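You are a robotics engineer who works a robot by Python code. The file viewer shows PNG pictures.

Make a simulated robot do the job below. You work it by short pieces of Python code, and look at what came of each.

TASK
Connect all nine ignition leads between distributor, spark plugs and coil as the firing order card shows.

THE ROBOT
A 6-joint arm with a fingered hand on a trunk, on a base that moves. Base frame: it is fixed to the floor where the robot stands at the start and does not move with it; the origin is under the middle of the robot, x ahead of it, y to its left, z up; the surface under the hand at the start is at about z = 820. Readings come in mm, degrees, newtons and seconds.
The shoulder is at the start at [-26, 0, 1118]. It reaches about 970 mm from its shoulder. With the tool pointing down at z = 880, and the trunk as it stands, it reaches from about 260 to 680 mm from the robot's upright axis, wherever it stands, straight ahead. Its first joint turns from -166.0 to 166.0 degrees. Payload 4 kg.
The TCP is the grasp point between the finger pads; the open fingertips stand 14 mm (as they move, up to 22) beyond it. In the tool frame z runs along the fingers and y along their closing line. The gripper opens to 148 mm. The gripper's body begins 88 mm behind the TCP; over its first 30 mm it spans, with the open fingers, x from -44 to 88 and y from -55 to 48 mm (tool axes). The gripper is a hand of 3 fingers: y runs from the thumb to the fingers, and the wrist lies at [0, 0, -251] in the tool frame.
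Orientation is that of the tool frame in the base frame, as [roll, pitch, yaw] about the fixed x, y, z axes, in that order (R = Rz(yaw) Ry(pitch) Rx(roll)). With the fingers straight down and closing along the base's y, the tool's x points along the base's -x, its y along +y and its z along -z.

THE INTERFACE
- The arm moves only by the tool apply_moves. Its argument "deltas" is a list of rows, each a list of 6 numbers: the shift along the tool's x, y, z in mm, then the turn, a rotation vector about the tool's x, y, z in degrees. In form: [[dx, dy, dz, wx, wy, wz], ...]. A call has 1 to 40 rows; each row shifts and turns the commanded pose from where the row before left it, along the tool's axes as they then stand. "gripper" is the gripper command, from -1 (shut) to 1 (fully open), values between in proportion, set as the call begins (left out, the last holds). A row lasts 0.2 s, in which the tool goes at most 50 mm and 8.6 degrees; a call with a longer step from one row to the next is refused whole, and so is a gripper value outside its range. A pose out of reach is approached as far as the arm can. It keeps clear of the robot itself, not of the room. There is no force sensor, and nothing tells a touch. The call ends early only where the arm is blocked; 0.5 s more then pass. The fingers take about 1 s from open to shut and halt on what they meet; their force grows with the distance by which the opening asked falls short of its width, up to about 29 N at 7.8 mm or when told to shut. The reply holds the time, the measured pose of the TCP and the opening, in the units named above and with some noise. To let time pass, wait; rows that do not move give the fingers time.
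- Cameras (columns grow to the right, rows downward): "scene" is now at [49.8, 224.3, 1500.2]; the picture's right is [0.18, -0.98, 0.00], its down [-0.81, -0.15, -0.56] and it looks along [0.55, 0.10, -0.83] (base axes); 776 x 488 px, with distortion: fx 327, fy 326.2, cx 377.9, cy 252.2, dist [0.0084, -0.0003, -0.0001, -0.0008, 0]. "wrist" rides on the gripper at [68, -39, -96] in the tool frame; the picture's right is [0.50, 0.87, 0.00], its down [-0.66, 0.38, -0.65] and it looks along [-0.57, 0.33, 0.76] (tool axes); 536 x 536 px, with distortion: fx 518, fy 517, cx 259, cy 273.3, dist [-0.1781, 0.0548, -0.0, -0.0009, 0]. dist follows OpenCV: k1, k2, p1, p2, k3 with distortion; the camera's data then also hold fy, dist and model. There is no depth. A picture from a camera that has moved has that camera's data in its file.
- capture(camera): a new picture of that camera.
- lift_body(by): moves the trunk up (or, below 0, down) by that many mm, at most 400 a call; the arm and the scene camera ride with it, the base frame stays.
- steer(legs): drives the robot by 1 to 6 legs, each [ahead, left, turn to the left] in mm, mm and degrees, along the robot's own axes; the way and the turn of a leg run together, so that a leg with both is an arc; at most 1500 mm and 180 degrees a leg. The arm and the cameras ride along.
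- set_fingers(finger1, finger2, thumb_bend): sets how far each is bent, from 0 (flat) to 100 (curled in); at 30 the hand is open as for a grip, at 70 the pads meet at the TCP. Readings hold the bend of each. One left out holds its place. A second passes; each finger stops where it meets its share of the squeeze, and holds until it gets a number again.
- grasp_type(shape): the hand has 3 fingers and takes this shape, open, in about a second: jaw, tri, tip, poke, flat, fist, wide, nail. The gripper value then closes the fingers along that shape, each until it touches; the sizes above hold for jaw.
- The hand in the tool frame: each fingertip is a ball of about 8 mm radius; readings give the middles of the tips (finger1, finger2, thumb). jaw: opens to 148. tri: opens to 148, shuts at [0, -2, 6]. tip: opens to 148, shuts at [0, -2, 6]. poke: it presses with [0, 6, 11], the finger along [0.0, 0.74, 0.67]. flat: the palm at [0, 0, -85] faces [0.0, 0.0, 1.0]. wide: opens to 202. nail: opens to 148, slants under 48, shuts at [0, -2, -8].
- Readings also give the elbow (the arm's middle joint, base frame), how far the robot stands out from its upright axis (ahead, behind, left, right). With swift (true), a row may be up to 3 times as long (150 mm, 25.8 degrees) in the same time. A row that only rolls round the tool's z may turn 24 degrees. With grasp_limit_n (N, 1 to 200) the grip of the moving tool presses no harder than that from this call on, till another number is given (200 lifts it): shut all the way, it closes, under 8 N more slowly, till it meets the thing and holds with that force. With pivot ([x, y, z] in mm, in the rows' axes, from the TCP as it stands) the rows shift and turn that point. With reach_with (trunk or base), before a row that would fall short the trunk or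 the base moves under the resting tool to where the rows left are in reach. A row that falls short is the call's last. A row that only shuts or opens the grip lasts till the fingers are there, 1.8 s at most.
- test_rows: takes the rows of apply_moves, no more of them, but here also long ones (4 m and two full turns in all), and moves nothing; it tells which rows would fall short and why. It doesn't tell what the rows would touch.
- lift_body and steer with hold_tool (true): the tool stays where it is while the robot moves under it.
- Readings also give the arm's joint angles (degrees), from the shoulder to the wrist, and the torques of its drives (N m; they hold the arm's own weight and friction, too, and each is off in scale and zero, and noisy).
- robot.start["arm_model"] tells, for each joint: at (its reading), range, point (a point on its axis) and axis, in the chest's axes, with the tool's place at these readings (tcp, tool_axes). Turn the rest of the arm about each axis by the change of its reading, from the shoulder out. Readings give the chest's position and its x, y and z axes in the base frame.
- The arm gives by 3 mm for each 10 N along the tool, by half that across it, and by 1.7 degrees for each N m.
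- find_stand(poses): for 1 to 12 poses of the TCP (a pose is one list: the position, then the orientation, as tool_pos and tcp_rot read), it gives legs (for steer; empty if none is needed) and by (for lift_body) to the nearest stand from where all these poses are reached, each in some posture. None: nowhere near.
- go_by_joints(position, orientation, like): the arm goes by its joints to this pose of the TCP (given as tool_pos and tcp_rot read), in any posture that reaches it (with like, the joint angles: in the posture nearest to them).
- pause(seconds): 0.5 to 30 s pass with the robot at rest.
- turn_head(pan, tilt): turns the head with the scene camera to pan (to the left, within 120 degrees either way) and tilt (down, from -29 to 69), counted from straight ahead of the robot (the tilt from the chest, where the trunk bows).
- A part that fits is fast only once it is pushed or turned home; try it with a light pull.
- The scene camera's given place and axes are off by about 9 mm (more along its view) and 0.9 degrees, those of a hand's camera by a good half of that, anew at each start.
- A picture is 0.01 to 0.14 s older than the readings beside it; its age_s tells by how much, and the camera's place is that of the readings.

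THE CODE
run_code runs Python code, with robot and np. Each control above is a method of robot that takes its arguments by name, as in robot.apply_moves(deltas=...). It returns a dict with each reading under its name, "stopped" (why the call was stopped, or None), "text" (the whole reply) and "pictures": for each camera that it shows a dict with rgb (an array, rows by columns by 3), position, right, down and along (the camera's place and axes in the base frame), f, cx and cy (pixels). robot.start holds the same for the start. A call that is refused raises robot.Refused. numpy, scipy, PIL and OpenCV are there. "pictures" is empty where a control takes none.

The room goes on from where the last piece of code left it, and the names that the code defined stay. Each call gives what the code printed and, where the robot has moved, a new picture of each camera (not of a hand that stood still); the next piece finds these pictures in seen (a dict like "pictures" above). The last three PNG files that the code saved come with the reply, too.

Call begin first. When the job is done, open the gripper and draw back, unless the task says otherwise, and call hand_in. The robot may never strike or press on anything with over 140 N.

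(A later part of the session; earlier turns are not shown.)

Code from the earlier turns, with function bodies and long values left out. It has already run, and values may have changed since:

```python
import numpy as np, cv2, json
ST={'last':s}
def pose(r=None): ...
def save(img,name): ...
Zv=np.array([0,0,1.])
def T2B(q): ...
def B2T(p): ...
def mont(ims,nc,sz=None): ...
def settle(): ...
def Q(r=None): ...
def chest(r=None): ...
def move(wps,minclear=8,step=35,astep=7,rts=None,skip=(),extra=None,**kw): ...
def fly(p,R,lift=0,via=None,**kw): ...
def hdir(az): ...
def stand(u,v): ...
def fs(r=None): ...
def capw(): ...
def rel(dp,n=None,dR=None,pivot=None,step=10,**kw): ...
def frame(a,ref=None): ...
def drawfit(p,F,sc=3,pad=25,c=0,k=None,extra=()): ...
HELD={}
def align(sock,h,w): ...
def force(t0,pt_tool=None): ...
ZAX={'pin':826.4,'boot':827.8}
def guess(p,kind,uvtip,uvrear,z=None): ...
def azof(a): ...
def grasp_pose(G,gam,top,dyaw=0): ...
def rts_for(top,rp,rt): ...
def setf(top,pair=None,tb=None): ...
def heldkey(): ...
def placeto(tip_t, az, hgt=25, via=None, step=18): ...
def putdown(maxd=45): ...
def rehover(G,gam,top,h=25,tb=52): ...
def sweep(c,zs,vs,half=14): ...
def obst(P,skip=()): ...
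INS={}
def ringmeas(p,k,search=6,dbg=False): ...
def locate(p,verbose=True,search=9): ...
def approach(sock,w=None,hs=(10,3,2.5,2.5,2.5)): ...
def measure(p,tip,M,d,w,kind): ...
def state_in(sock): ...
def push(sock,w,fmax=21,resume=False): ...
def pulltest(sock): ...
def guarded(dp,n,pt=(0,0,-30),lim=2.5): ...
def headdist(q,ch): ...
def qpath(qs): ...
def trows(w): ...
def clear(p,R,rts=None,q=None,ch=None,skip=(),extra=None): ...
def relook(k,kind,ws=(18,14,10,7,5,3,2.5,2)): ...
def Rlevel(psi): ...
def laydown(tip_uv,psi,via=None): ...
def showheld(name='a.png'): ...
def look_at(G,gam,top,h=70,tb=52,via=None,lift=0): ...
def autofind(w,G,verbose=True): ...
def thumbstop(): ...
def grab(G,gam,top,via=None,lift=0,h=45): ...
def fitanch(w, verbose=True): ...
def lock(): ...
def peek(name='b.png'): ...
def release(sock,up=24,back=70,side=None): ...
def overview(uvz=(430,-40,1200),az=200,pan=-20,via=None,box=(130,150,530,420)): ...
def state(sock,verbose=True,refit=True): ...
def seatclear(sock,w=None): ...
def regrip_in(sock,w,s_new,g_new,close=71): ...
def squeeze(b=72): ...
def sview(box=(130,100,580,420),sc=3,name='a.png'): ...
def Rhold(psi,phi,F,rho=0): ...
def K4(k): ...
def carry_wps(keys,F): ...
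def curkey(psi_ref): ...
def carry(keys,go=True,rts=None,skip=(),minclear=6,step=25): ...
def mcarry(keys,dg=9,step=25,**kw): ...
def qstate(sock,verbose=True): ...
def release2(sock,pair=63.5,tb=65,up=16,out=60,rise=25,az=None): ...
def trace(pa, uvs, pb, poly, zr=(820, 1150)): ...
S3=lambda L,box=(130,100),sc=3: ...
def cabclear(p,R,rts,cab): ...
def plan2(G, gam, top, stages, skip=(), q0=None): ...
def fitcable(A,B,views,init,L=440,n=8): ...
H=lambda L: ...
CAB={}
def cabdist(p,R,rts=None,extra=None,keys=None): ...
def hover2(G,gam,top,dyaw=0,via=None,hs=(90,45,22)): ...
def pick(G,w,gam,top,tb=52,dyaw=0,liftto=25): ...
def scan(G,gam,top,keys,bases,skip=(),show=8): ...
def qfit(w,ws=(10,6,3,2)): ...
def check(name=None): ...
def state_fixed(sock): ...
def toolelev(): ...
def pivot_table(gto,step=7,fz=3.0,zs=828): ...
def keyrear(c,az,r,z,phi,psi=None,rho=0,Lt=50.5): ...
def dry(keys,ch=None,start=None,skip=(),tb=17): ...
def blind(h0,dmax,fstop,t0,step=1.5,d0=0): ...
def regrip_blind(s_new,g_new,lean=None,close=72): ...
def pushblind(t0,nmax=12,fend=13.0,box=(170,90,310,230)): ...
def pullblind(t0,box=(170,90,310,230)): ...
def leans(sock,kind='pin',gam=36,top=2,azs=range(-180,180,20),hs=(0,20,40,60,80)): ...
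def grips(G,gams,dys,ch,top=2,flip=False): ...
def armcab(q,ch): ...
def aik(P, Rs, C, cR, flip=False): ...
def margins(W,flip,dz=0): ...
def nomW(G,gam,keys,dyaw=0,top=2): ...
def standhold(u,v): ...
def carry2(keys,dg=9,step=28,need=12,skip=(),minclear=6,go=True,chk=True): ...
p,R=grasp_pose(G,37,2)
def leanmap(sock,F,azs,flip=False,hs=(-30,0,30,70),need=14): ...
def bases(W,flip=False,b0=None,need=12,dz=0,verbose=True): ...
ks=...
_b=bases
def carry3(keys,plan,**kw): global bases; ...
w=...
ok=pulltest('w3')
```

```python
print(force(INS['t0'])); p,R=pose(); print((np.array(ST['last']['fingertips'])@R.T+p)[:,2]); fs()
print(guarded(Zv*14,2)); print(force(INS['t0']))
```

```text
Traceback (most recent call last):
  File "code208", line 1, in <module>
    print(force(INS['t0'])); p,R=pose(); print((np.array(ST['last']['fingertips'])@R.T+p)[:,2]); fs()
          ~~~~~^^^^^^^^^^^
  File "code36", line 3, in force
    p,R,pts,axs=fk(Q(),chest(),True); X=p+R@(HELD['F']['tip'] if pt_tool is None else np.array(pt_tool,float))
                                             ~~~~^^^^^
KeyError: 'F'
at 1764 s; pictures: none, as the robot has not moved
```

```python
print(force(INS['t0'],(0,0,0))); p,R=pose(); print((np.array(ST['last']['fingertips'])@R.T+p)[:,2]); fs()
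print(guarded(Zv*14,2)); print(force(INS['t0'],(0,0,0)))
```

```text
[ 2.81  0.97 -3.08]
[951.42 953.2  932.35]
bend [61.0, 61.0, 61.0] r [24.15 24.1  23.  ] z [7.5 8.  5.4] side [-0.78  0.86  0.  ] gap 25.9
DRAG 0 [-1.68 -0.88  2.59]
False
[ 1.17  0.02 -0.42]
at 1765 s; pictures: scene, wrist
```

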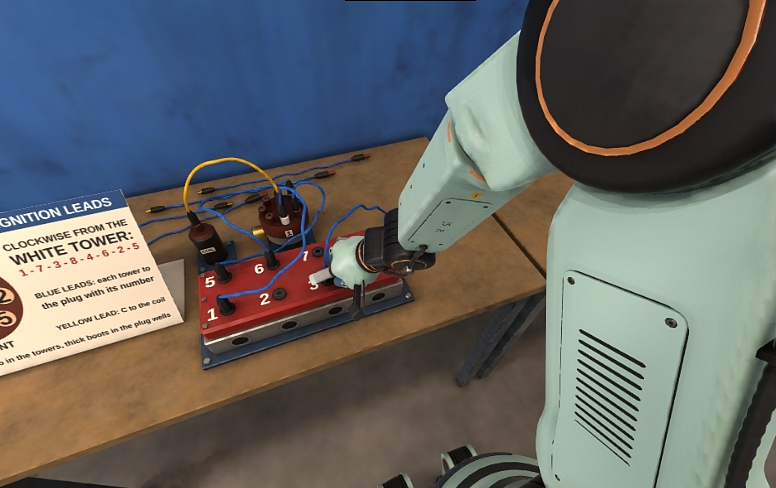

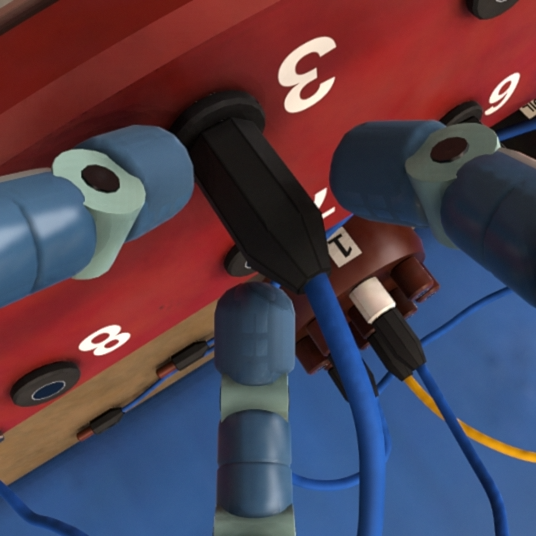

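```python
rel(Zv*7); settle(); setf(2,60,60); p,R=pose(); print(guarded(-R[:,2]*80,6,lim=3.5)); rel(Zv*40); s_=sview((100,100,600,460),2.4)
```

```text
DRAG 1 [-2.5  -1.11  2.8 ]
False
at 1771 s; pictures: scene, wrist, a.png
```

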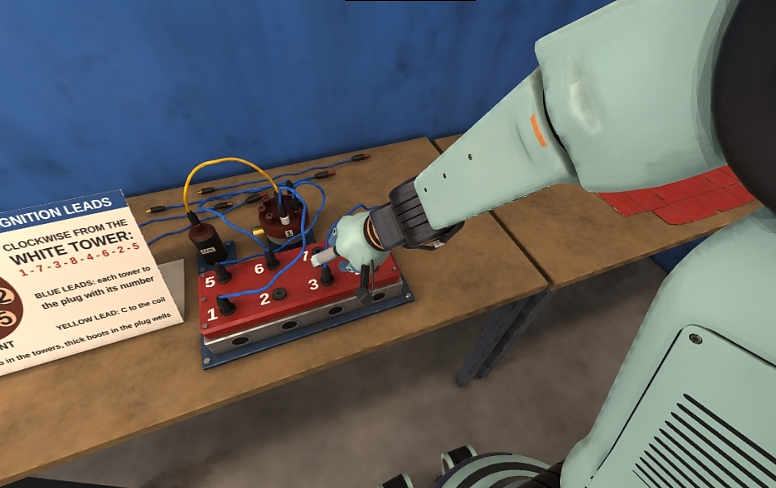

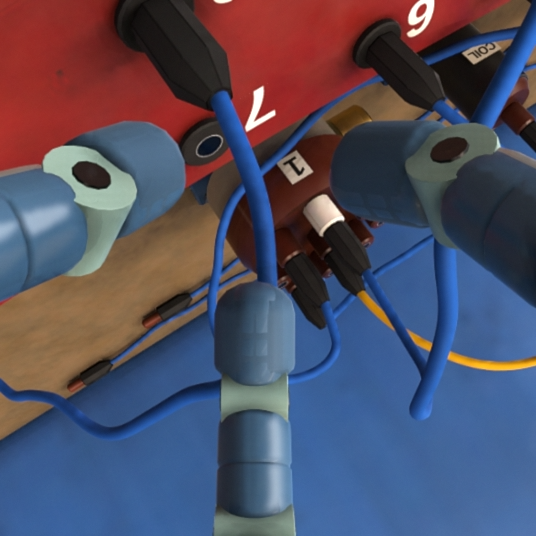

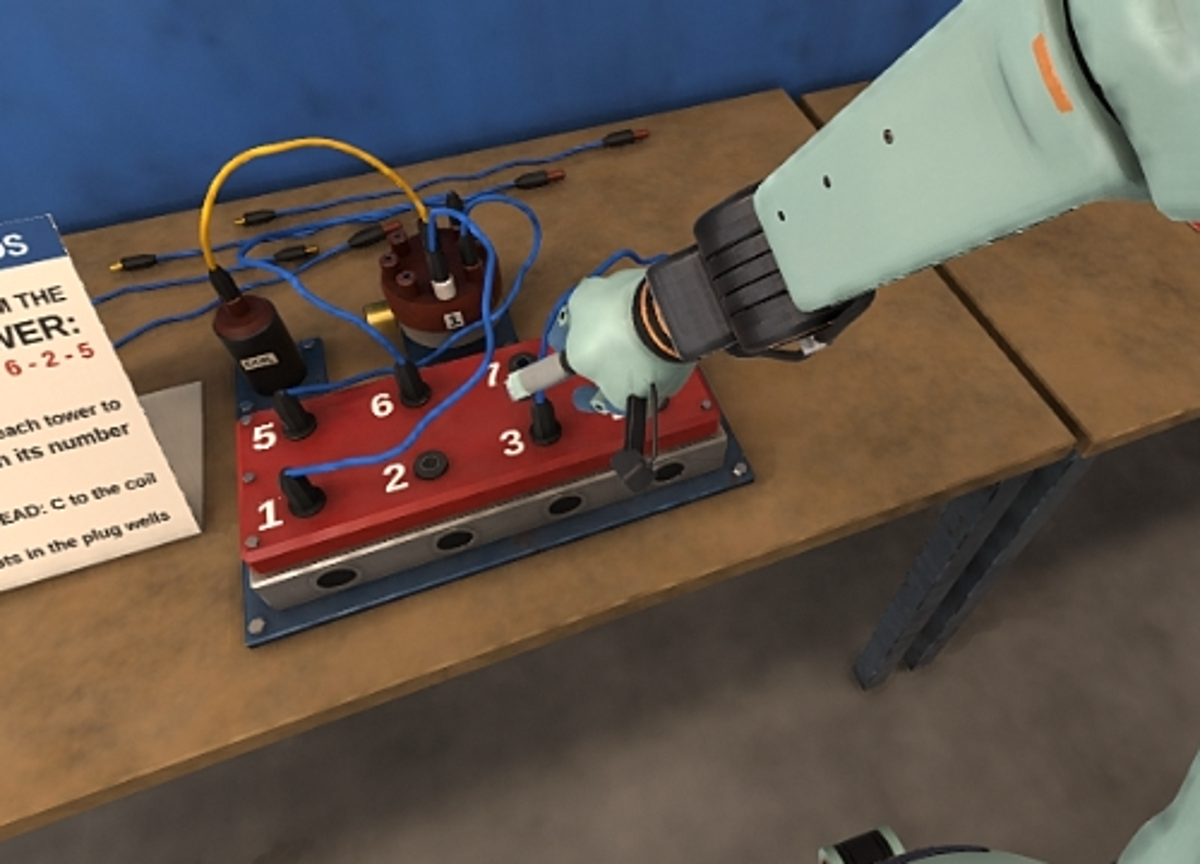

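```python
rel(T2B([-45,-25,60])); rel(Zv*90); print(B2T(pose()[0]),Q().round(0))
s1=sview((200,100,600,400),3); print(s1['position'])
```

```text
[ 308.84   88.94 1175.3 ] [  2. -19. 128.  42.  39. -73.]
[ -64.24  161.87 1496.03]
at 1775 s; pictures: scene, wrist, a.png
```

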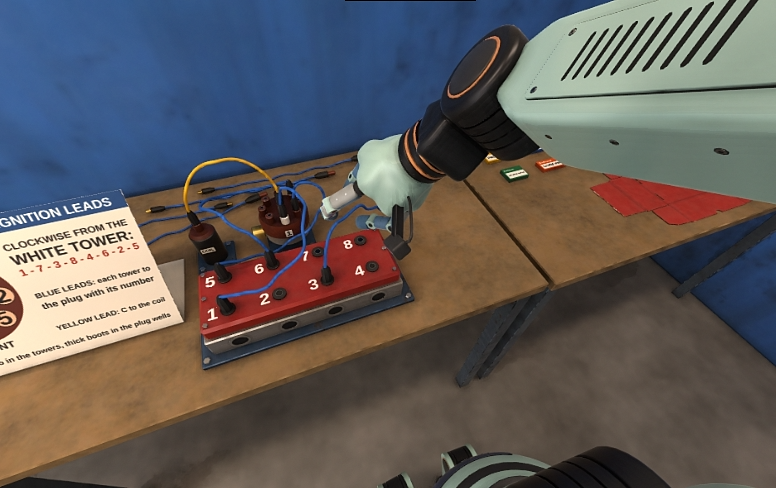

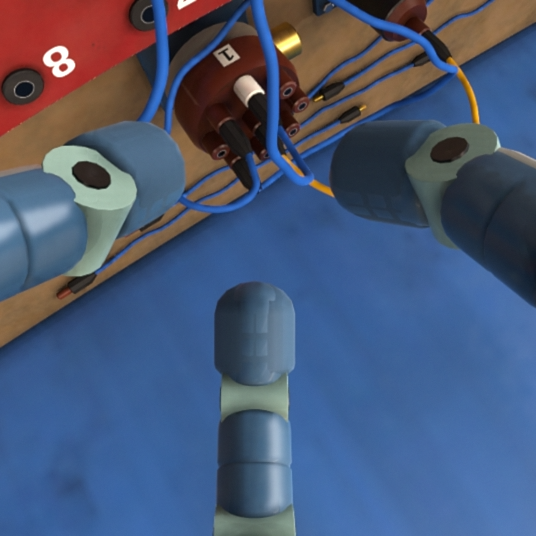

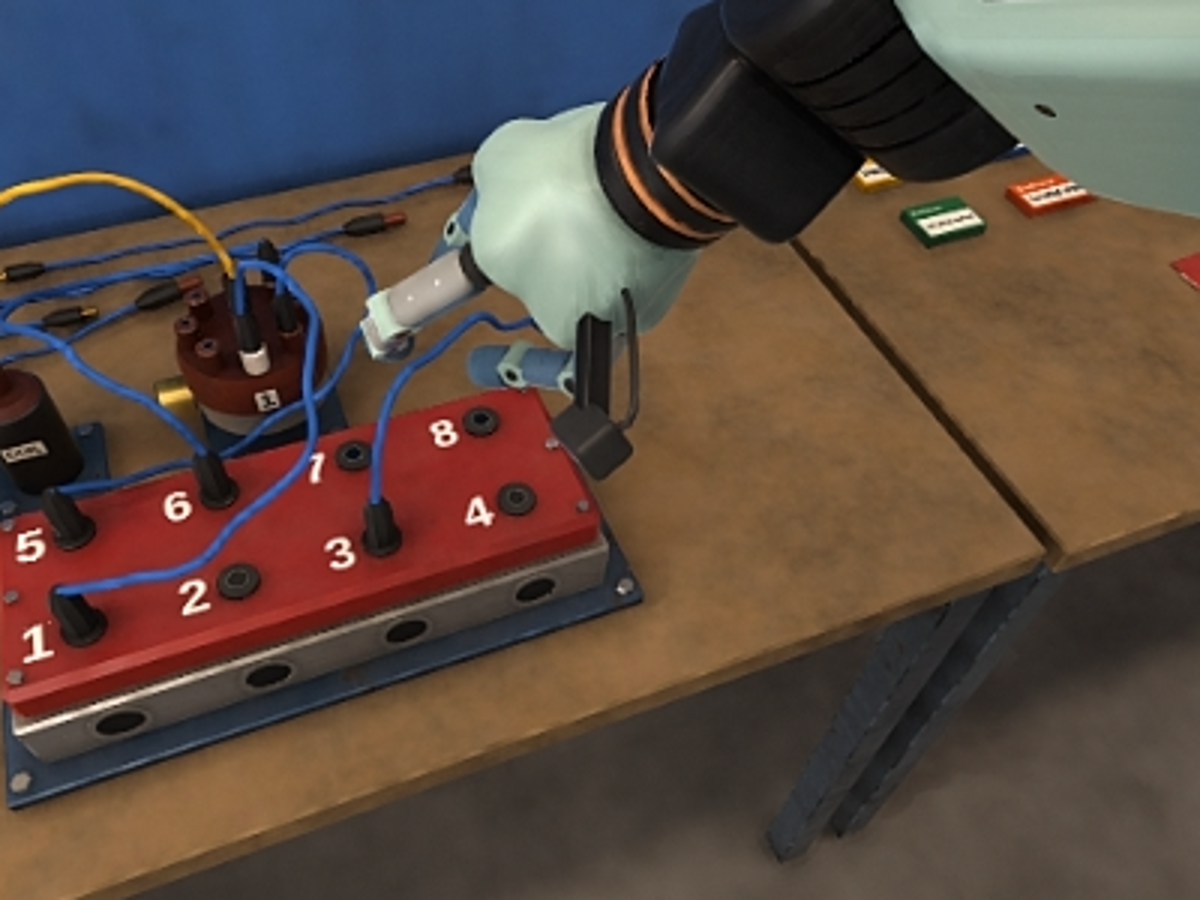

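```python
G=dict(kind='pin',tip=T2B([600,-99,ZAX['pin']]),a=hdir(65),z=ZAX['pin']); G['M']=frame(G['a'])
leans('t3','pin',36,azs=range(100,190,10))
kp=[((590,-80,950),70,10),((540,0,1120),85,40),((500,140,1170),110,70),((540,260,1110),135,88),((590,240,1020),140,90),((607,224,975),140,90),((607,224,938),140,90)]
W=nomW(G,36,kp)
for fl in (False,True): print(fl,bases(W,fl,None,12))
```

```text
100 (15.8, 't7', 8) seat {6: (5, 32), 'y': (-24, 36)} way {'y': (-29, 36)}
110 (15.4, 't7', 8) seat {6: (-2, 32), 'y': (-12, 36)} way {6: (-2, 32), 'y': (-17, 36)}
120 (15.3, 't7', 8) seat {6: (-5, 32), 'y': (-16, 41)} way {6: (-5, 32), 'y': (-16, 41)}
130 (15.6, 't7', 8) seat {6: (-9, 33), 'y': (-7, 41)} way {6: (-9, 33), 'y': (-12, 7)}
140 (13.1, 't7', 16) seat {6: (-6, 33)} way {6: (-6, 33), 'y': (-7, 6)}
150 (9.6, 't7', 16) seat {6: (-3, 34)} way {6: (-3, 34), 'y': (-7, 5)}
160 (6.3, 't7', 16) seat {6: (3, 41)} way {'y': (-9, 4)}
170 (3.2, 't7', 16) seat {6: (0, 41)} way {'y': (-11, 4)}
180 (0.8, 't7', 17) seat {6: (-6, 41), 1: (2, 30), 'y': (1, 12)} way {6: (-6, 41), 'y': (-8, 9)}
wp 0-45 base [-40.   0.] margin 25 tool from [ 586. -128.  929.] q [29. 56. 65. 62. 74. 55.] -> [-31.  46.  67. -47.  57.  96.]
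False [(0, 45, (-40.0, 0.0))]
wp 0-11 base [ -40. -280.] margin 34 tool from [ 586. -128.  929.] q [   3.   44.   89. -101.  -50. -129.] -> [  -2.   37.   82. -128.  -50. -104.]
wp 10-13 base [120. -80.] margin 28 tool from [ 574. -102.  988.] q [  23.   22.  111. -126.  -58. -133.] -> [  19.   15.  111. -136.  -58. -122.]
no progress at 12 best margins [ 51.  53.  52.  52.  52.  50.  50.  48.  46.  43.  38.  33.  28.  23.  18.  13.   9.   5.   1.  -2.  -5.  -7.  -9. -10.  -6.  -2.   1.   5.   7.
  10.  13.  16.  20.  24.  28.  30.  32.  35.  36.  37.  38.  40.  39.  40.  42.]
True None
at 1775 s; pictures: none, as the robot has not moved
```

```python
stand(-40,0)
p,R=grasp_pose(G,36,2); setf(2,50,52)
fly(p+Zv*150+T2B([-25,-55,0]),R,via=[T2B([400,-60,1200]),T2B([500,-200,1150])],step=30); settle(); w=capw(); s2=sview((200,100,600,400),3); print(Q().round(0))
```

```text
base (array([-41.32,   1.24]), 0.09999999999999964) None
[35. 52. 63. 59. 81. 58.]
at 1785 s; pictures: scene, wrist, a.png
```

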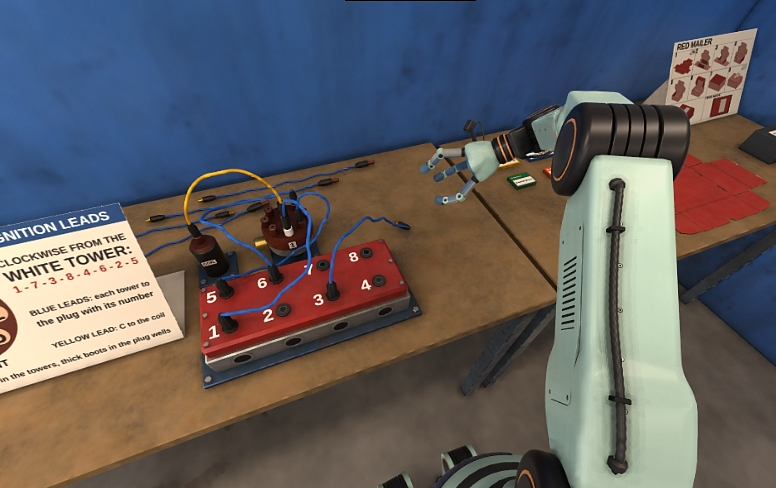

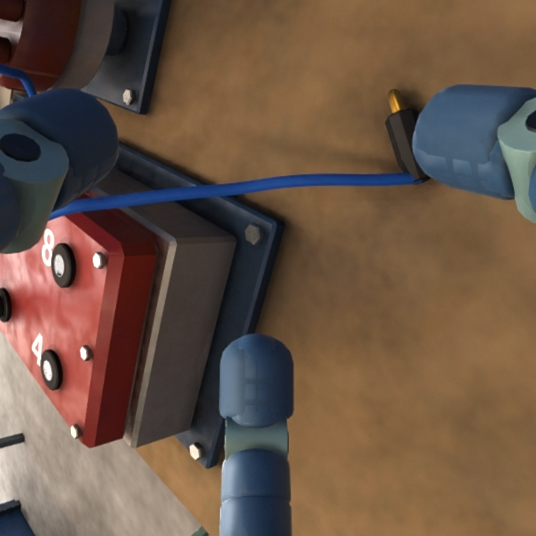

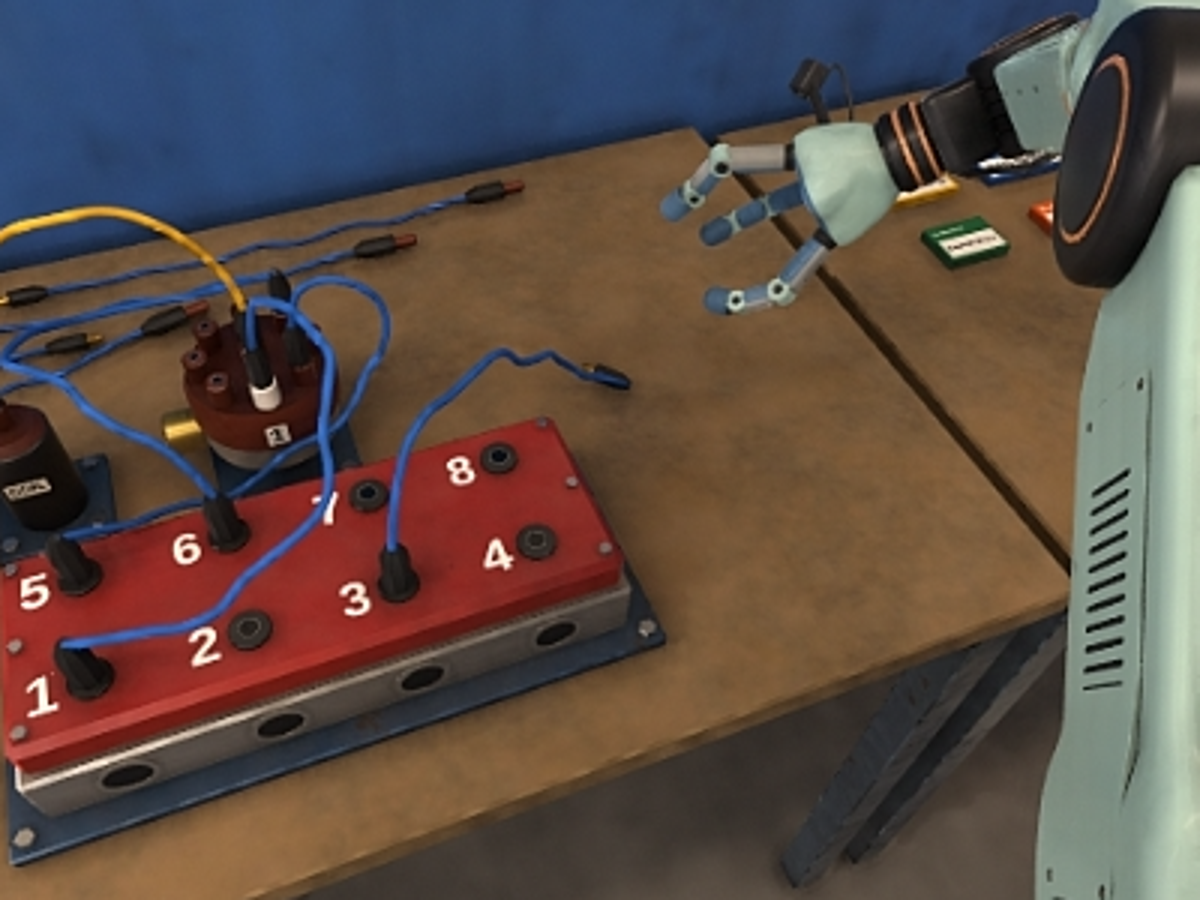

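```python
G=guess(w,'pin',(392,90),(420,178)); print(B2T(G['tip']),azof(G['a']),G['L']); G=autofind(w,G); save(drawfit(w,G,k=0),'b.png')
rear=B2T(G['tip']-G['a']*50.5)
sp=[(200+x/3,100+y/3) for x,y in [(392,530),(398,480),(410,435),(440,400),(475,372),(502,354),(525,360),(550,356),(580,374),(610,384)]]
wp=[(400,179),(350,179),(300,181),(250,187),(200,193),(150,198),(100,205),(60,211)]
C3=fitcable((376,131,968),rear,[(s2,sp),(w,wp)],[(390,110,1030),(440,30,1010),(500,-50,920)]); CAB[3]=C3
grips(G,(36,45,55),(0,-12,12),chest())
```

```text
[ 607.41 -102.55  826.4 ] 39.00086190401453 49.17364630195105
pin tip [ 606.87 -103.21  826.44] az 39.1 pitch -0.5 roll -1 n 39 37 rms 0.42
px rms 0.5 len 436
[(376, 131, 968), (396, 119, 998), (419, 96, 1021), (440, 65, 1028), (462, 34, 1018), (484, 11, 996), (502, -10, 970), (518, -36, 944), (531, -58, 915), (543, -78, 883), (556, -102, 855), (566, -131, 829)]
0 36 [27. 54. 89. 92. 50. 38.] (51.2, 'plate', 10) {3: (5, 9)} arm (170, '3')
0 45 [24. 51. 88. 81. 43. 50.] (51.1, 'plate', 10) {3: (3, 9)} arm (158, '3')
0 55 [21. 49. 85. 63. 37. 68.] (50.8, 'plate', 10) {3: (2, 9)} arm (144, '3')
-12 36 [ 24.  50.  98. 109.  45.  30.] (41.6, 'plate', 12) {3: (7, 9)} arm (154, '3')
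-12 45 [22. 48. 95. 97. 35. 44.] (42.2, 'plate', 11) {3: (5, 9)} arm (142, '3')
-12 55 [20. 47. 91. 73. 28. 69.] (43.0, 'plate', 11) {3: (3, 10)} arm (130, '3')
12 36 [28. 58. 78. 77. 58. 44.] (58.0, 'plate', 9) {3: (4, 9)} arm (182, '3')
12 45 [25. 55. 79. 68. 52. 53.] (57.9, 'plate', 10) {3: (2, 9)} arm (172, '3')
12 55 [22. 53. 77. 55. 46. 66.] (57.4, 'plate', 10) {3: (1, 9)} arm (157, '3')
at 1785 s; pictures: b.png
```

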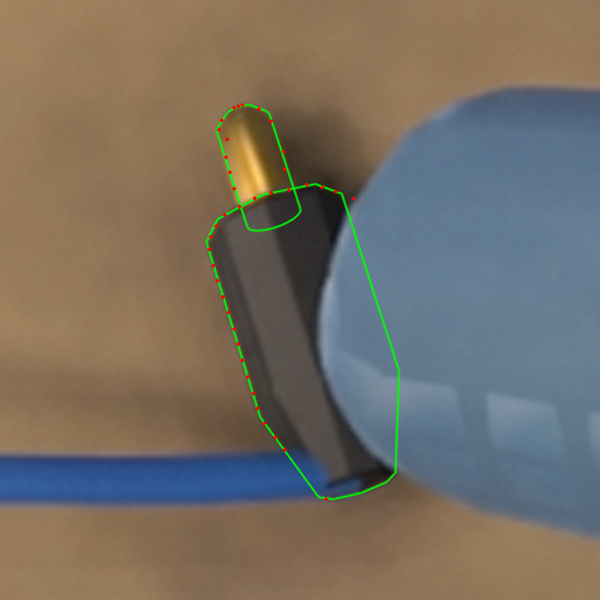

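```python
def hover3(G,gam,offs,dyaw=0,top=2,via=None,first=True):
    ims=[]
    for i,(back,h) in enumerate(offs):
        p,R=grasp_pose(G,gam,top,dyaw); a=hdir(azof(G['a'])+dyaw); setf(top,50 if h>30 else 58,52); t=p+Zv*h-a*back
        print('  cab',{k:v for k,v in cabdist(t,R).items() if v[0]<15})
        if i==0 and first: fly(t,R,via=via,step=30)
        else: move([(t,R)],step=12,astep=5,minclear=2)
        settle(); w=capw(); G=autofind(w,G); ims.append(drawfit(w,G,k=0)); save(mont(ims,len(ims),(500,500)),'a.png')
        assert G['inl']>0.7*G['n'] and G['n']>25
    return G,w
G,w=hover3(G,36,[(70,70),(50,28),(35,9)],dyaw=5)
```

```text
cab {}
pin tip [ 607.6  -103.45  826.57] az 39.4 pitch -0.5 roll -0 n 68 67 rms 0.27
  cab {}
pin tip [ 607.38 -103.23  825.92] az 39.0 pitch 0.1 roll 1 n 62 61 rms 0.25
  cab {}
pin tip [ 608.4  -103.6   827.36] az 38.7 pitch 0.3 roll 2 n 71 70 rms 0.28
at 1792 s; pictures: scene, wrist, a.png
```

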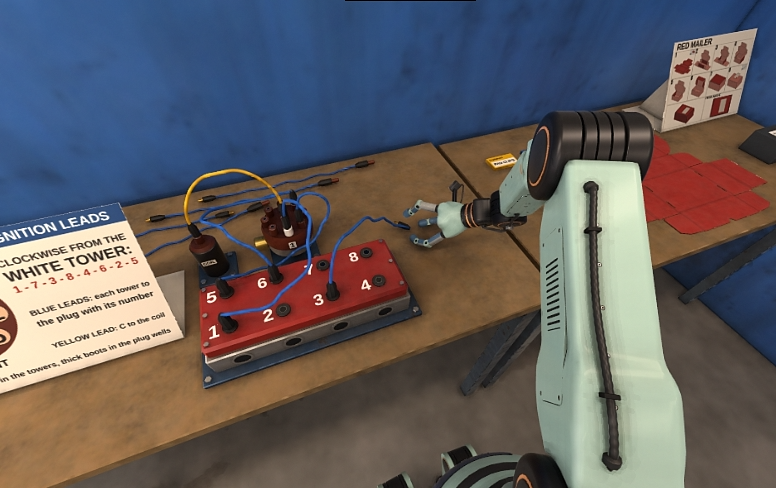

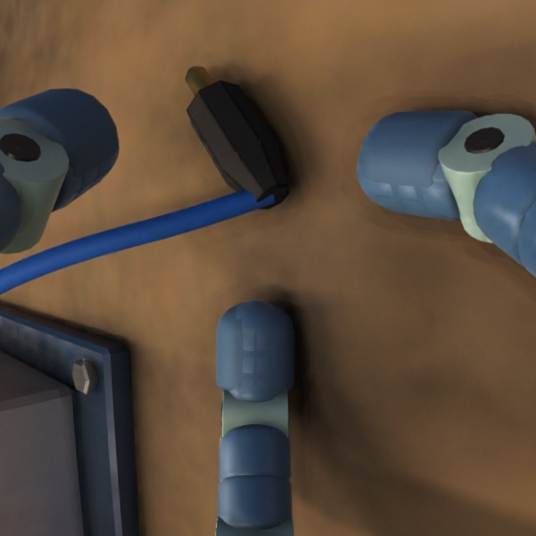

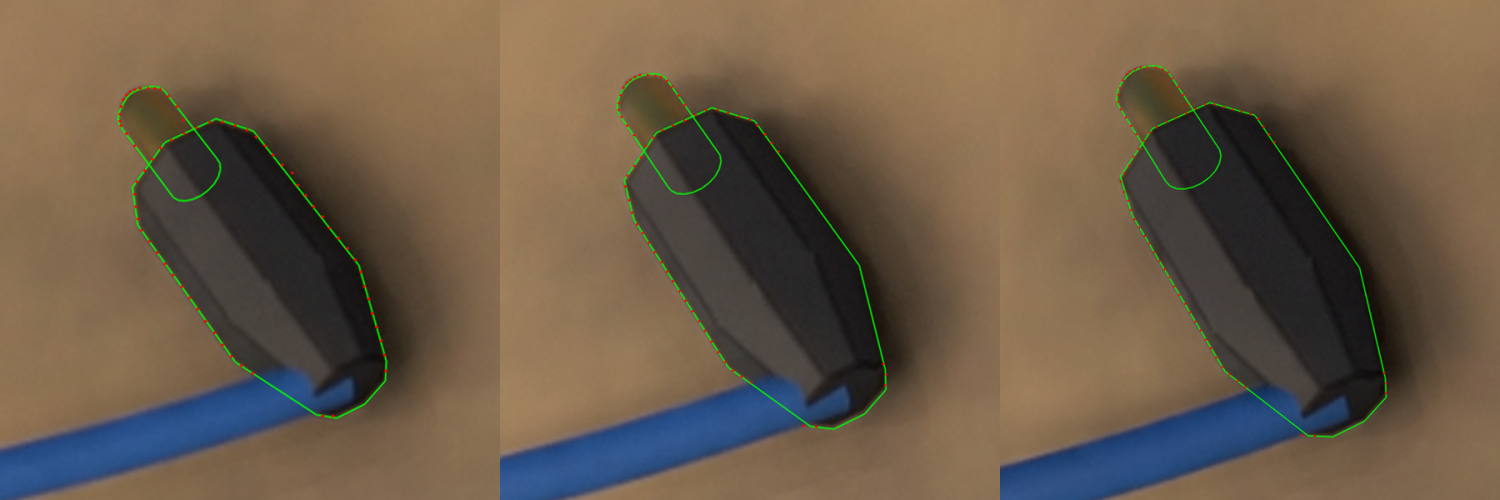

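```python
p,R=grasp_pose(G,36,2,2); d=p-w['cp']; rel(d+Zv*7.5,dR=R@w['cR'].T,step=8); settle(); w=capw(); G2=autofind(w,G); save(drawfit(w,G2,k=0),'a.png')
if G2['inl']>0.7*G2['n'] and G2['n']>20 and np.linalg.norm(G2['tip']-G['tip'])<6:
    w=pick(G2,w,36,2,dyaw=0); F,im=check('b.png')
```

```text
pin tip [ 606.2  -103.5   827.23] az 39.0 pitch -0.0 roll 2 n 81 79 rms 0.29
(51.6, 'plate', 11)
pre [21.38 21.55] touch after 4.0 [-0.6   0.44  2.5 ] [21.85 20.94]
in hand: tip [ -2.53 -13.78  36.53] gam 36.3 yaw -3.1 s 34.0 off [-0.05  1.83] n 71 67 rms 0.38
bend [67.0, 66.0, 53.0] r [12.96 15.01 40.7 ] z [8.2 8.  5.4] side [-2.75  2.2  -0.5 ] gap 31.7
  gam 36.3 yaw -3.1 s 34.0 off 1.8 69 72 side [-2.7  2.2 -0.5] r [13.  15.  40.7]
at 1808 s; pictures: scene, wrist, a.png, b.png
```

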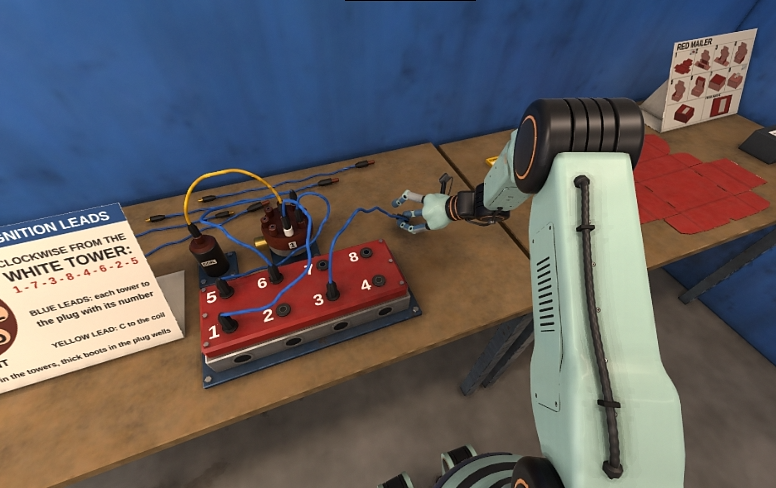

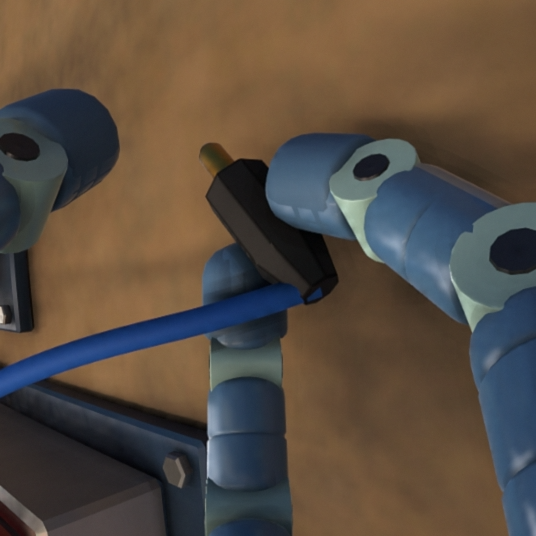

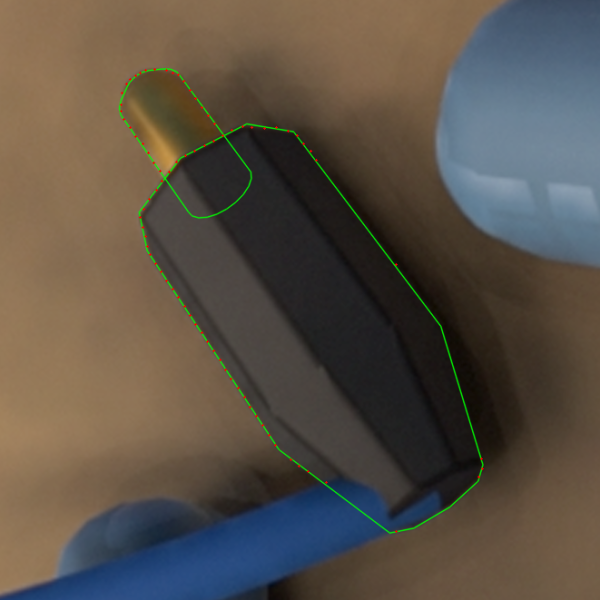

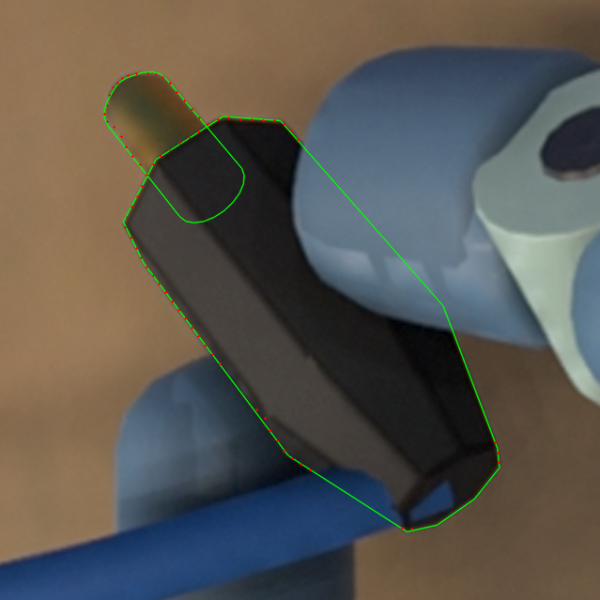

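```python
lock(); C3=CAB.pop(3)
kp=[((600,-85,930),70,15),((585,-50,1020),92,45),((555,30,1110),108,75),((530,140,1130),135,88),((530,235,1100),155,90),((555,245,1010),152,90),((600,228,985),150,90)]
print(carry2(kp+[((607,224,938),150,90)],go=False)); dry(kp)
ok=carry2(kp[:3],dg=8)
```

```text
thumb 68.3
anchored: tip moved [-0.01  0.08  0.03] gam 36.4 39 39 rms 0.27
wp 0-48 base [-40.   0.] margin 33 tool from [ 583. -123.  865.] q [26. 50. 91. 91. 50. 40.] -> [-30.  42.  75. -50.  48.  97.]
[(0, 48, (-40.0, 0.0))]
[600 -85 930] (70, 15) True 44.3 (36.2, 'table', 45) 7.6 [24. 51. 61. 45. 71. 72.] {}
[ 585  -50 1020] (92, 45) True 32.7 (113.1, 'engine', 9) 4.9 [10. 43. 48. 10. 82. 82.] {}
[ 555   30 1110] (108, 75) True 32.9 (136.3, 'engine', 43) 2.1 [-12.  30.  60. -23.  81.  92.] {}
[ 530  140 1130] (135, 88) True 35.2 (58.6, 'head', -1) 1.4 [-29.  20.  78. -40.  68.  92.] {}
[ 530  235 1100] (155, 90) True 47.7 (43.8, 'head', -1) 1.2 [-36.  21.  84. -44.  57.  86.] {}
[ 555  245 1010] (152, 90) True 58.8 (46.9, 'head', -1) 1.1 [-35.  31.  82. -49.  52.  96.] {6: (4, 19)}
[600 228 985] (150, 90) True 63.1 (30.8, 't3', 43) 1.5 [-31.  38.  74. -47.  52.  93.] {6: (-1, 20), 'y': (3, 6)}
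wp 0-25 base [-40.   0.] margin 33 tool from [ 583. -123.  865.] q [26. 50. 91. 91. 50. 40.] -> [-12.  29.  61. -23.  81.  93.]
  gam 36.4 yaw -2.6 s 34.1 off 2.0 35 37 side [-2.7  2.2  0.4] r [13. 15. 12.]
  gam 37.0 yaw -2.2 s 34.1 off 1.9 30 37 side [-2.7  2.2  0.4] r [13. 15. 12.]
  gam 37.3 yaw -0.6 s 34.1 off 2.0 38 39 side [-2.7  2.2  0.4] r [13. 15. 12.]
at 1820 s; pictures: scene, wrist, b.png
```

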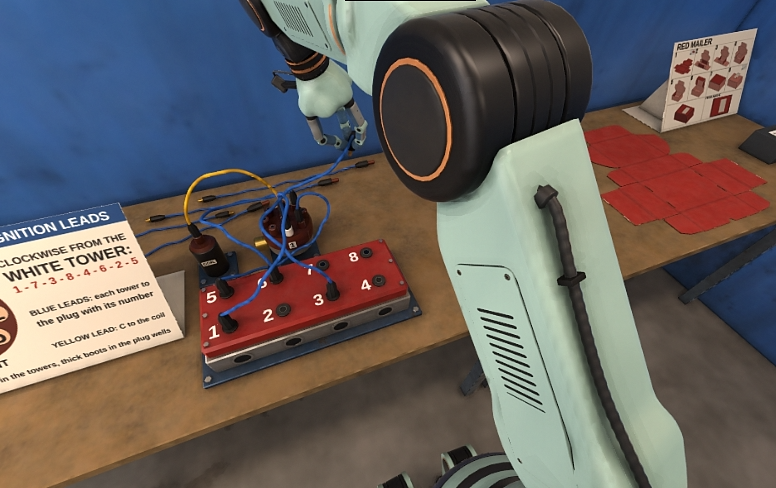

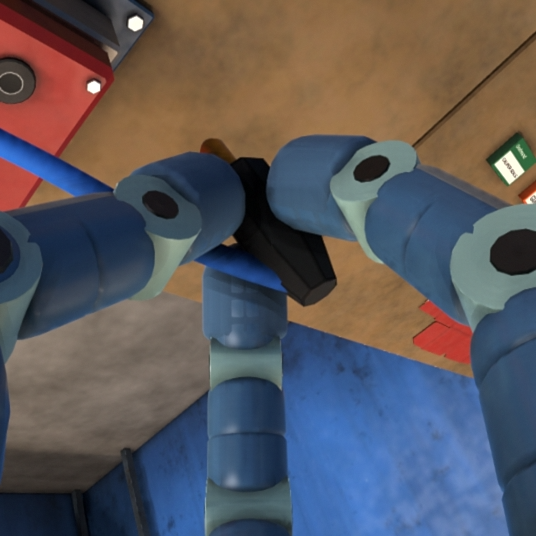

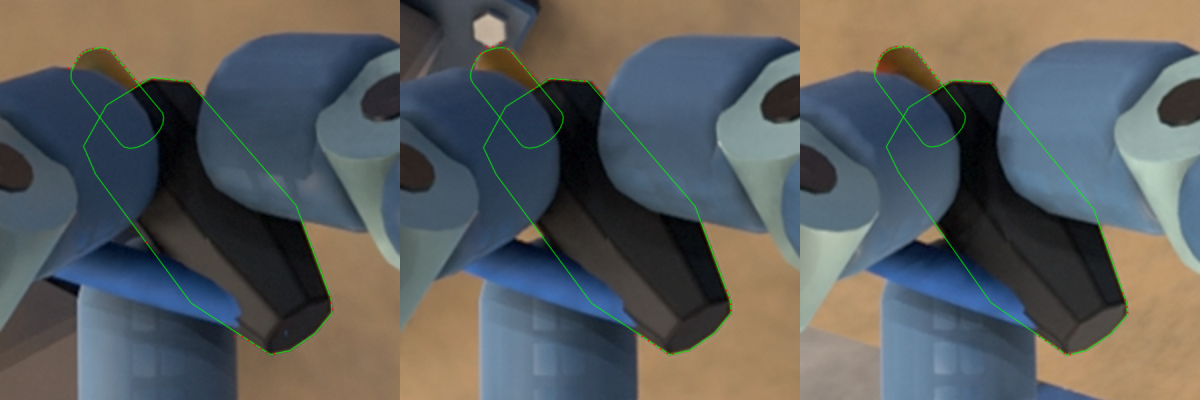

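```python
s3=sview((170,70,430,340),4.2); print(curkey(108))
```

```text
(array([ 555.25,   27.56, 1111.48]), 99.62715077844166, 74.51827061974029, 4.306834577330221)
at 1824 s; pictures: a.png
```

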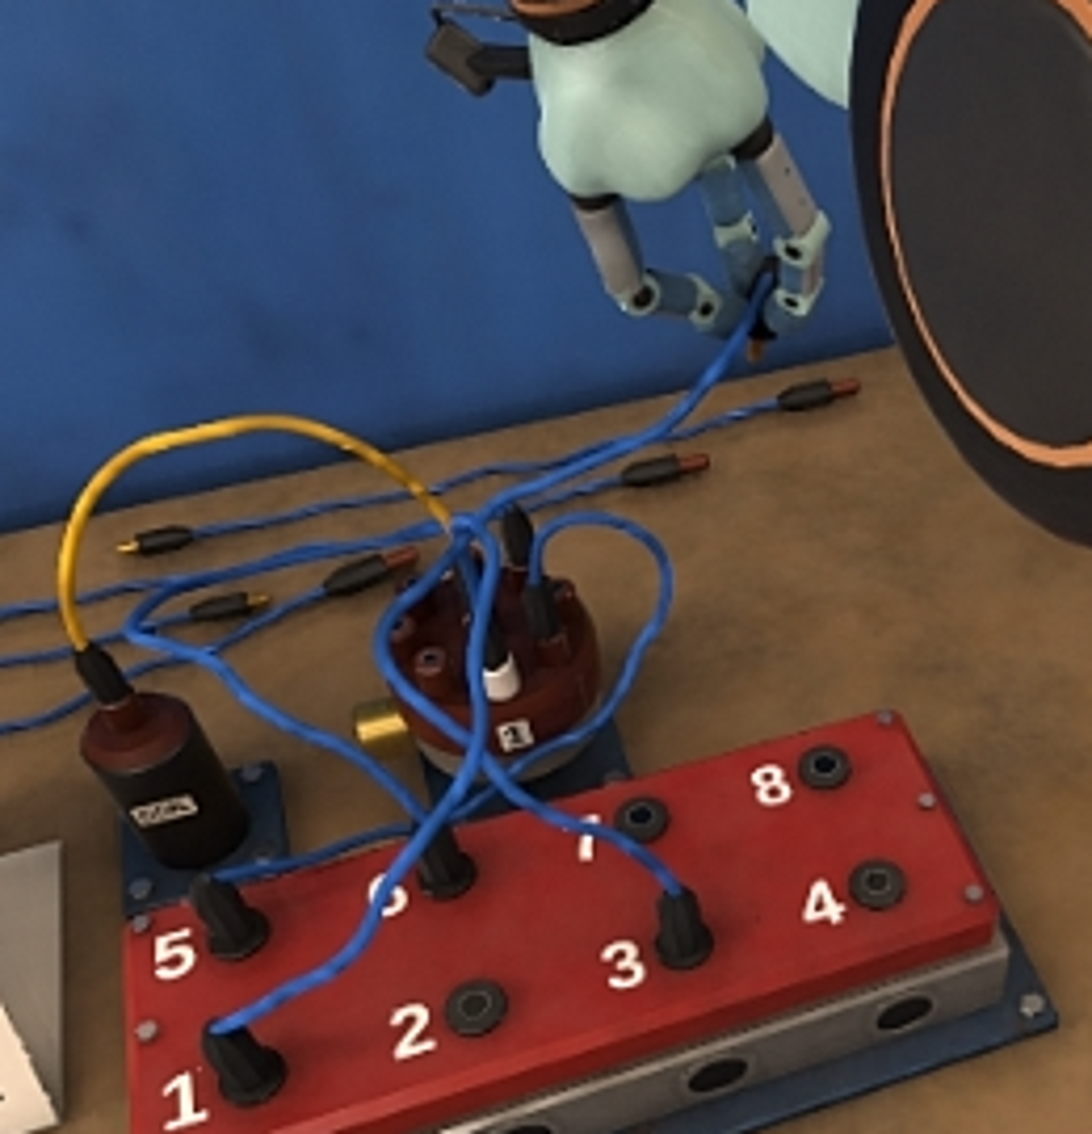

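```python
kq=[((540,10,1200),108,80),((515,40,1290),120,85),((490,140,1310),140,88),((500,230,1280),155,90),((535,250,1150),155,90)]
print(carry2(kq,go=False)); dry(kq)
ok=carry2(kq[:3],dg=8); s3=sview((170,20,430,340),3.6)
```

```text
wp 0-28 base [-40.   0.] margin 16 tool from [ 555.   28. 1151.] q [-12.  30.  60. -24.  81.  93.] -> [-38.  22.  75. -42.  64.  78.]
[(0, 28, (-40.0, 0.0))]
[ 540   10 1200] (108, 80) True 24.8 (119.5, 'head', -1) 1.1 [-13.  26.  53. -29.  90.  85.] {}
[ 515   40 1290] (120, 85) True 20.6 (78.2, 'head', -1) 1.1 [-20.  20.  51. -35.  94.  76.] {}
[ 490  140 1310] (140, 88) True 21.4 (32.1, 'head', -1) 1.3 [-33.  13.  60. -38.  88.  70.] {}
[ 500  230 1280] (155, 90) True 28.0 (19.3, 'head', -1) 1.0 [-40.  15.  64. -39.  79.  67.] {}
[ 535  250 1150] (155, 90) True 37.6 (20.4, 'head', -1) 1.2 [-38.  22.  75. -42.  64.  78.] {}
wp 0-16 base [-40.   0.] margin 21 tool from [ 555.   28. 1151.] q [-12.  30.  60. -24.  81.  93.] -> [-33.  13.  60. -38.  88.  70.]
  gam 38.1 yaw 0.2 s 34.1 off 2.1 41 43 side [-2.7  2.2  0.4] r [13. 15. 12.]
  gam 37.8 yaw 0.1 s 34.0 off 2.0 36 38 side [-2.7  2.2  0.4] r [13. 15. 12.]
  gam 37.5 yaw -0.1 s 34.0 off 1.9 37 40 side [-2.7  2.2  0.4] r [13. 15. 12.]
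at 1834 s; pictures: scene, wrist, b.png, a.png
```

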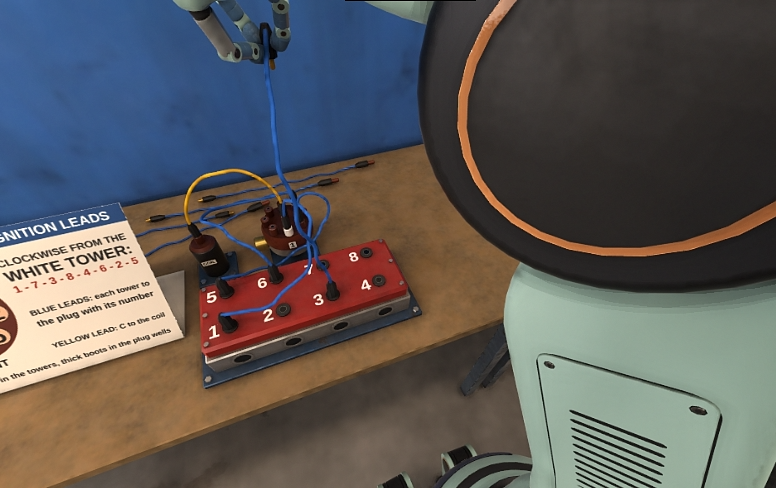

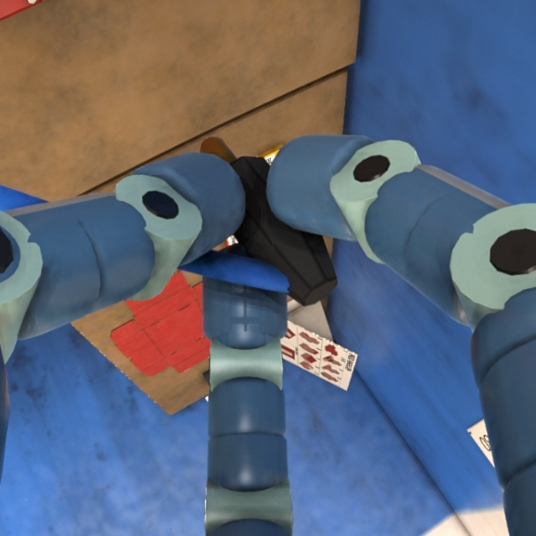

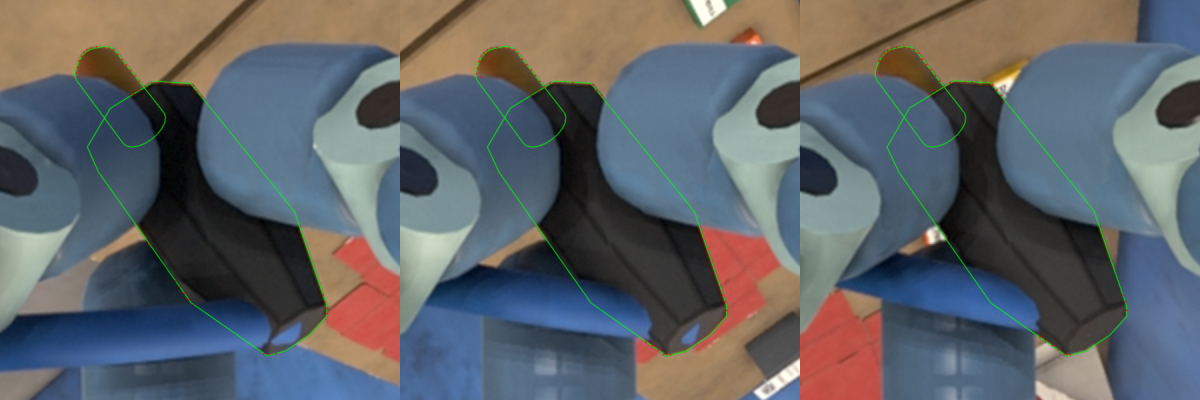

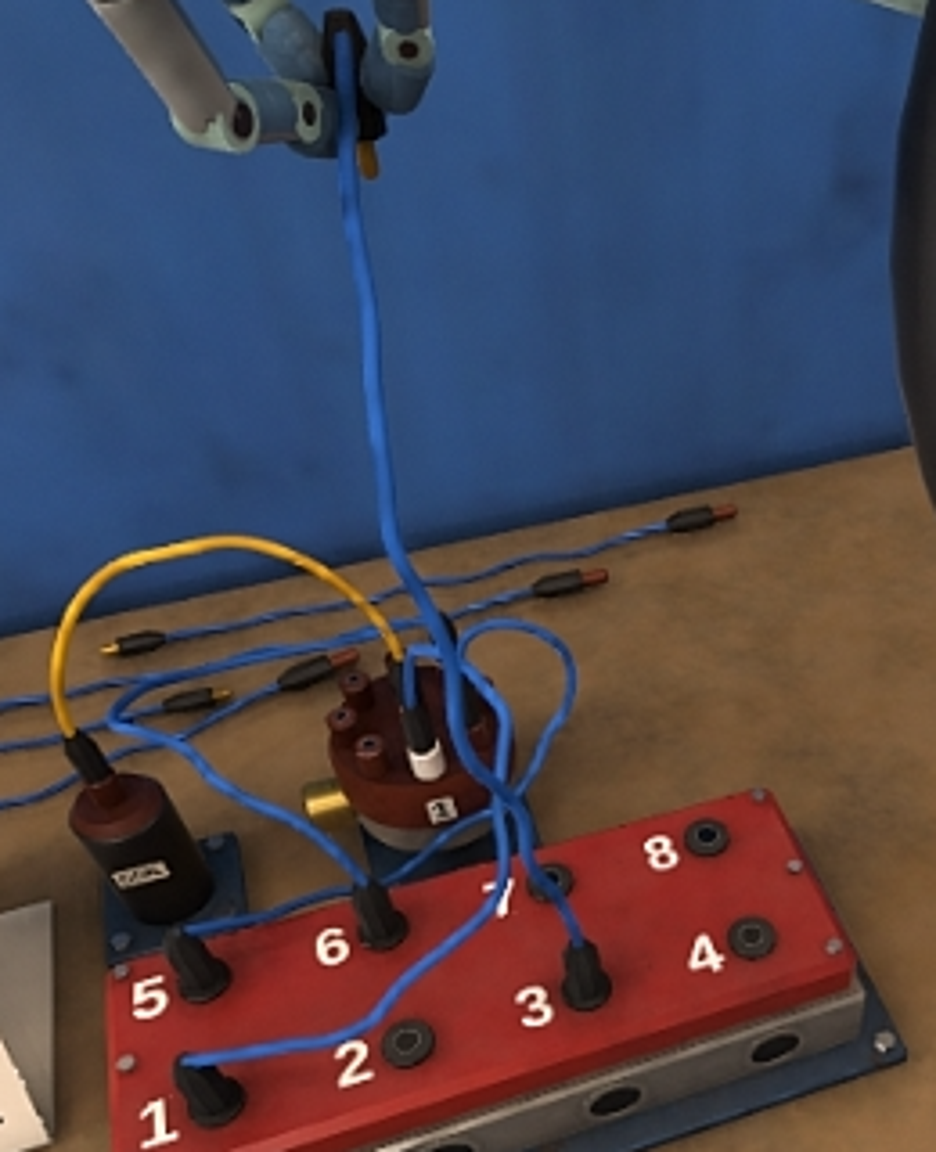

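```python
kq=[((515,235,1275),155,90),((545,285,1190),155,90),((550,280,1100),155,90)]
dry(kq)
ok=carry2(kq,dg=8); s3=sview((130,60,430,350),3.8)
```

```text
[ 515  235 1275] (155, 90) True 28.0 (26.6, 'head', -1) 2.1 [-39.  18.  61. -39.  78.  65.] {}
[ 545  285 1190] (155, 90) True 37.3 (28.2, 'head', -1) 1.0 [-40.  27.  61. -41.  72.  72.] {}
[ 550  280 1100] (155, 90) True 43.8 (51.5, 'head', -1) 1.5 [-39.  28.  73. -44.  61.  81.] {}
wp 0-16 base [-40.   0.] margin 21 tool from [ 483.  146. 1348.] q [-33.  13.  60. -37.  88.  70.] -> [-39.  28.  73. -44.  61.  81.]
  gam 38.0 yaw 0.0 s 34.1 off 2.1 37 39 side [-2.7  2.2  0.4] r [13. 15. 12.]
  gam 38.3 yaw 0.2 s 34.1 off 2.3 36 39 side [-2.7  2.2  0.4] r [13. 15. 12.]
  gam 38.4 yaw 0.3 s 34.1 off 2.2 35 39 side [-2.7  2.2  0.4] r [13. 15. 12.]
at 1839 s; pictures: scene, wrist, b.png, a.png
```

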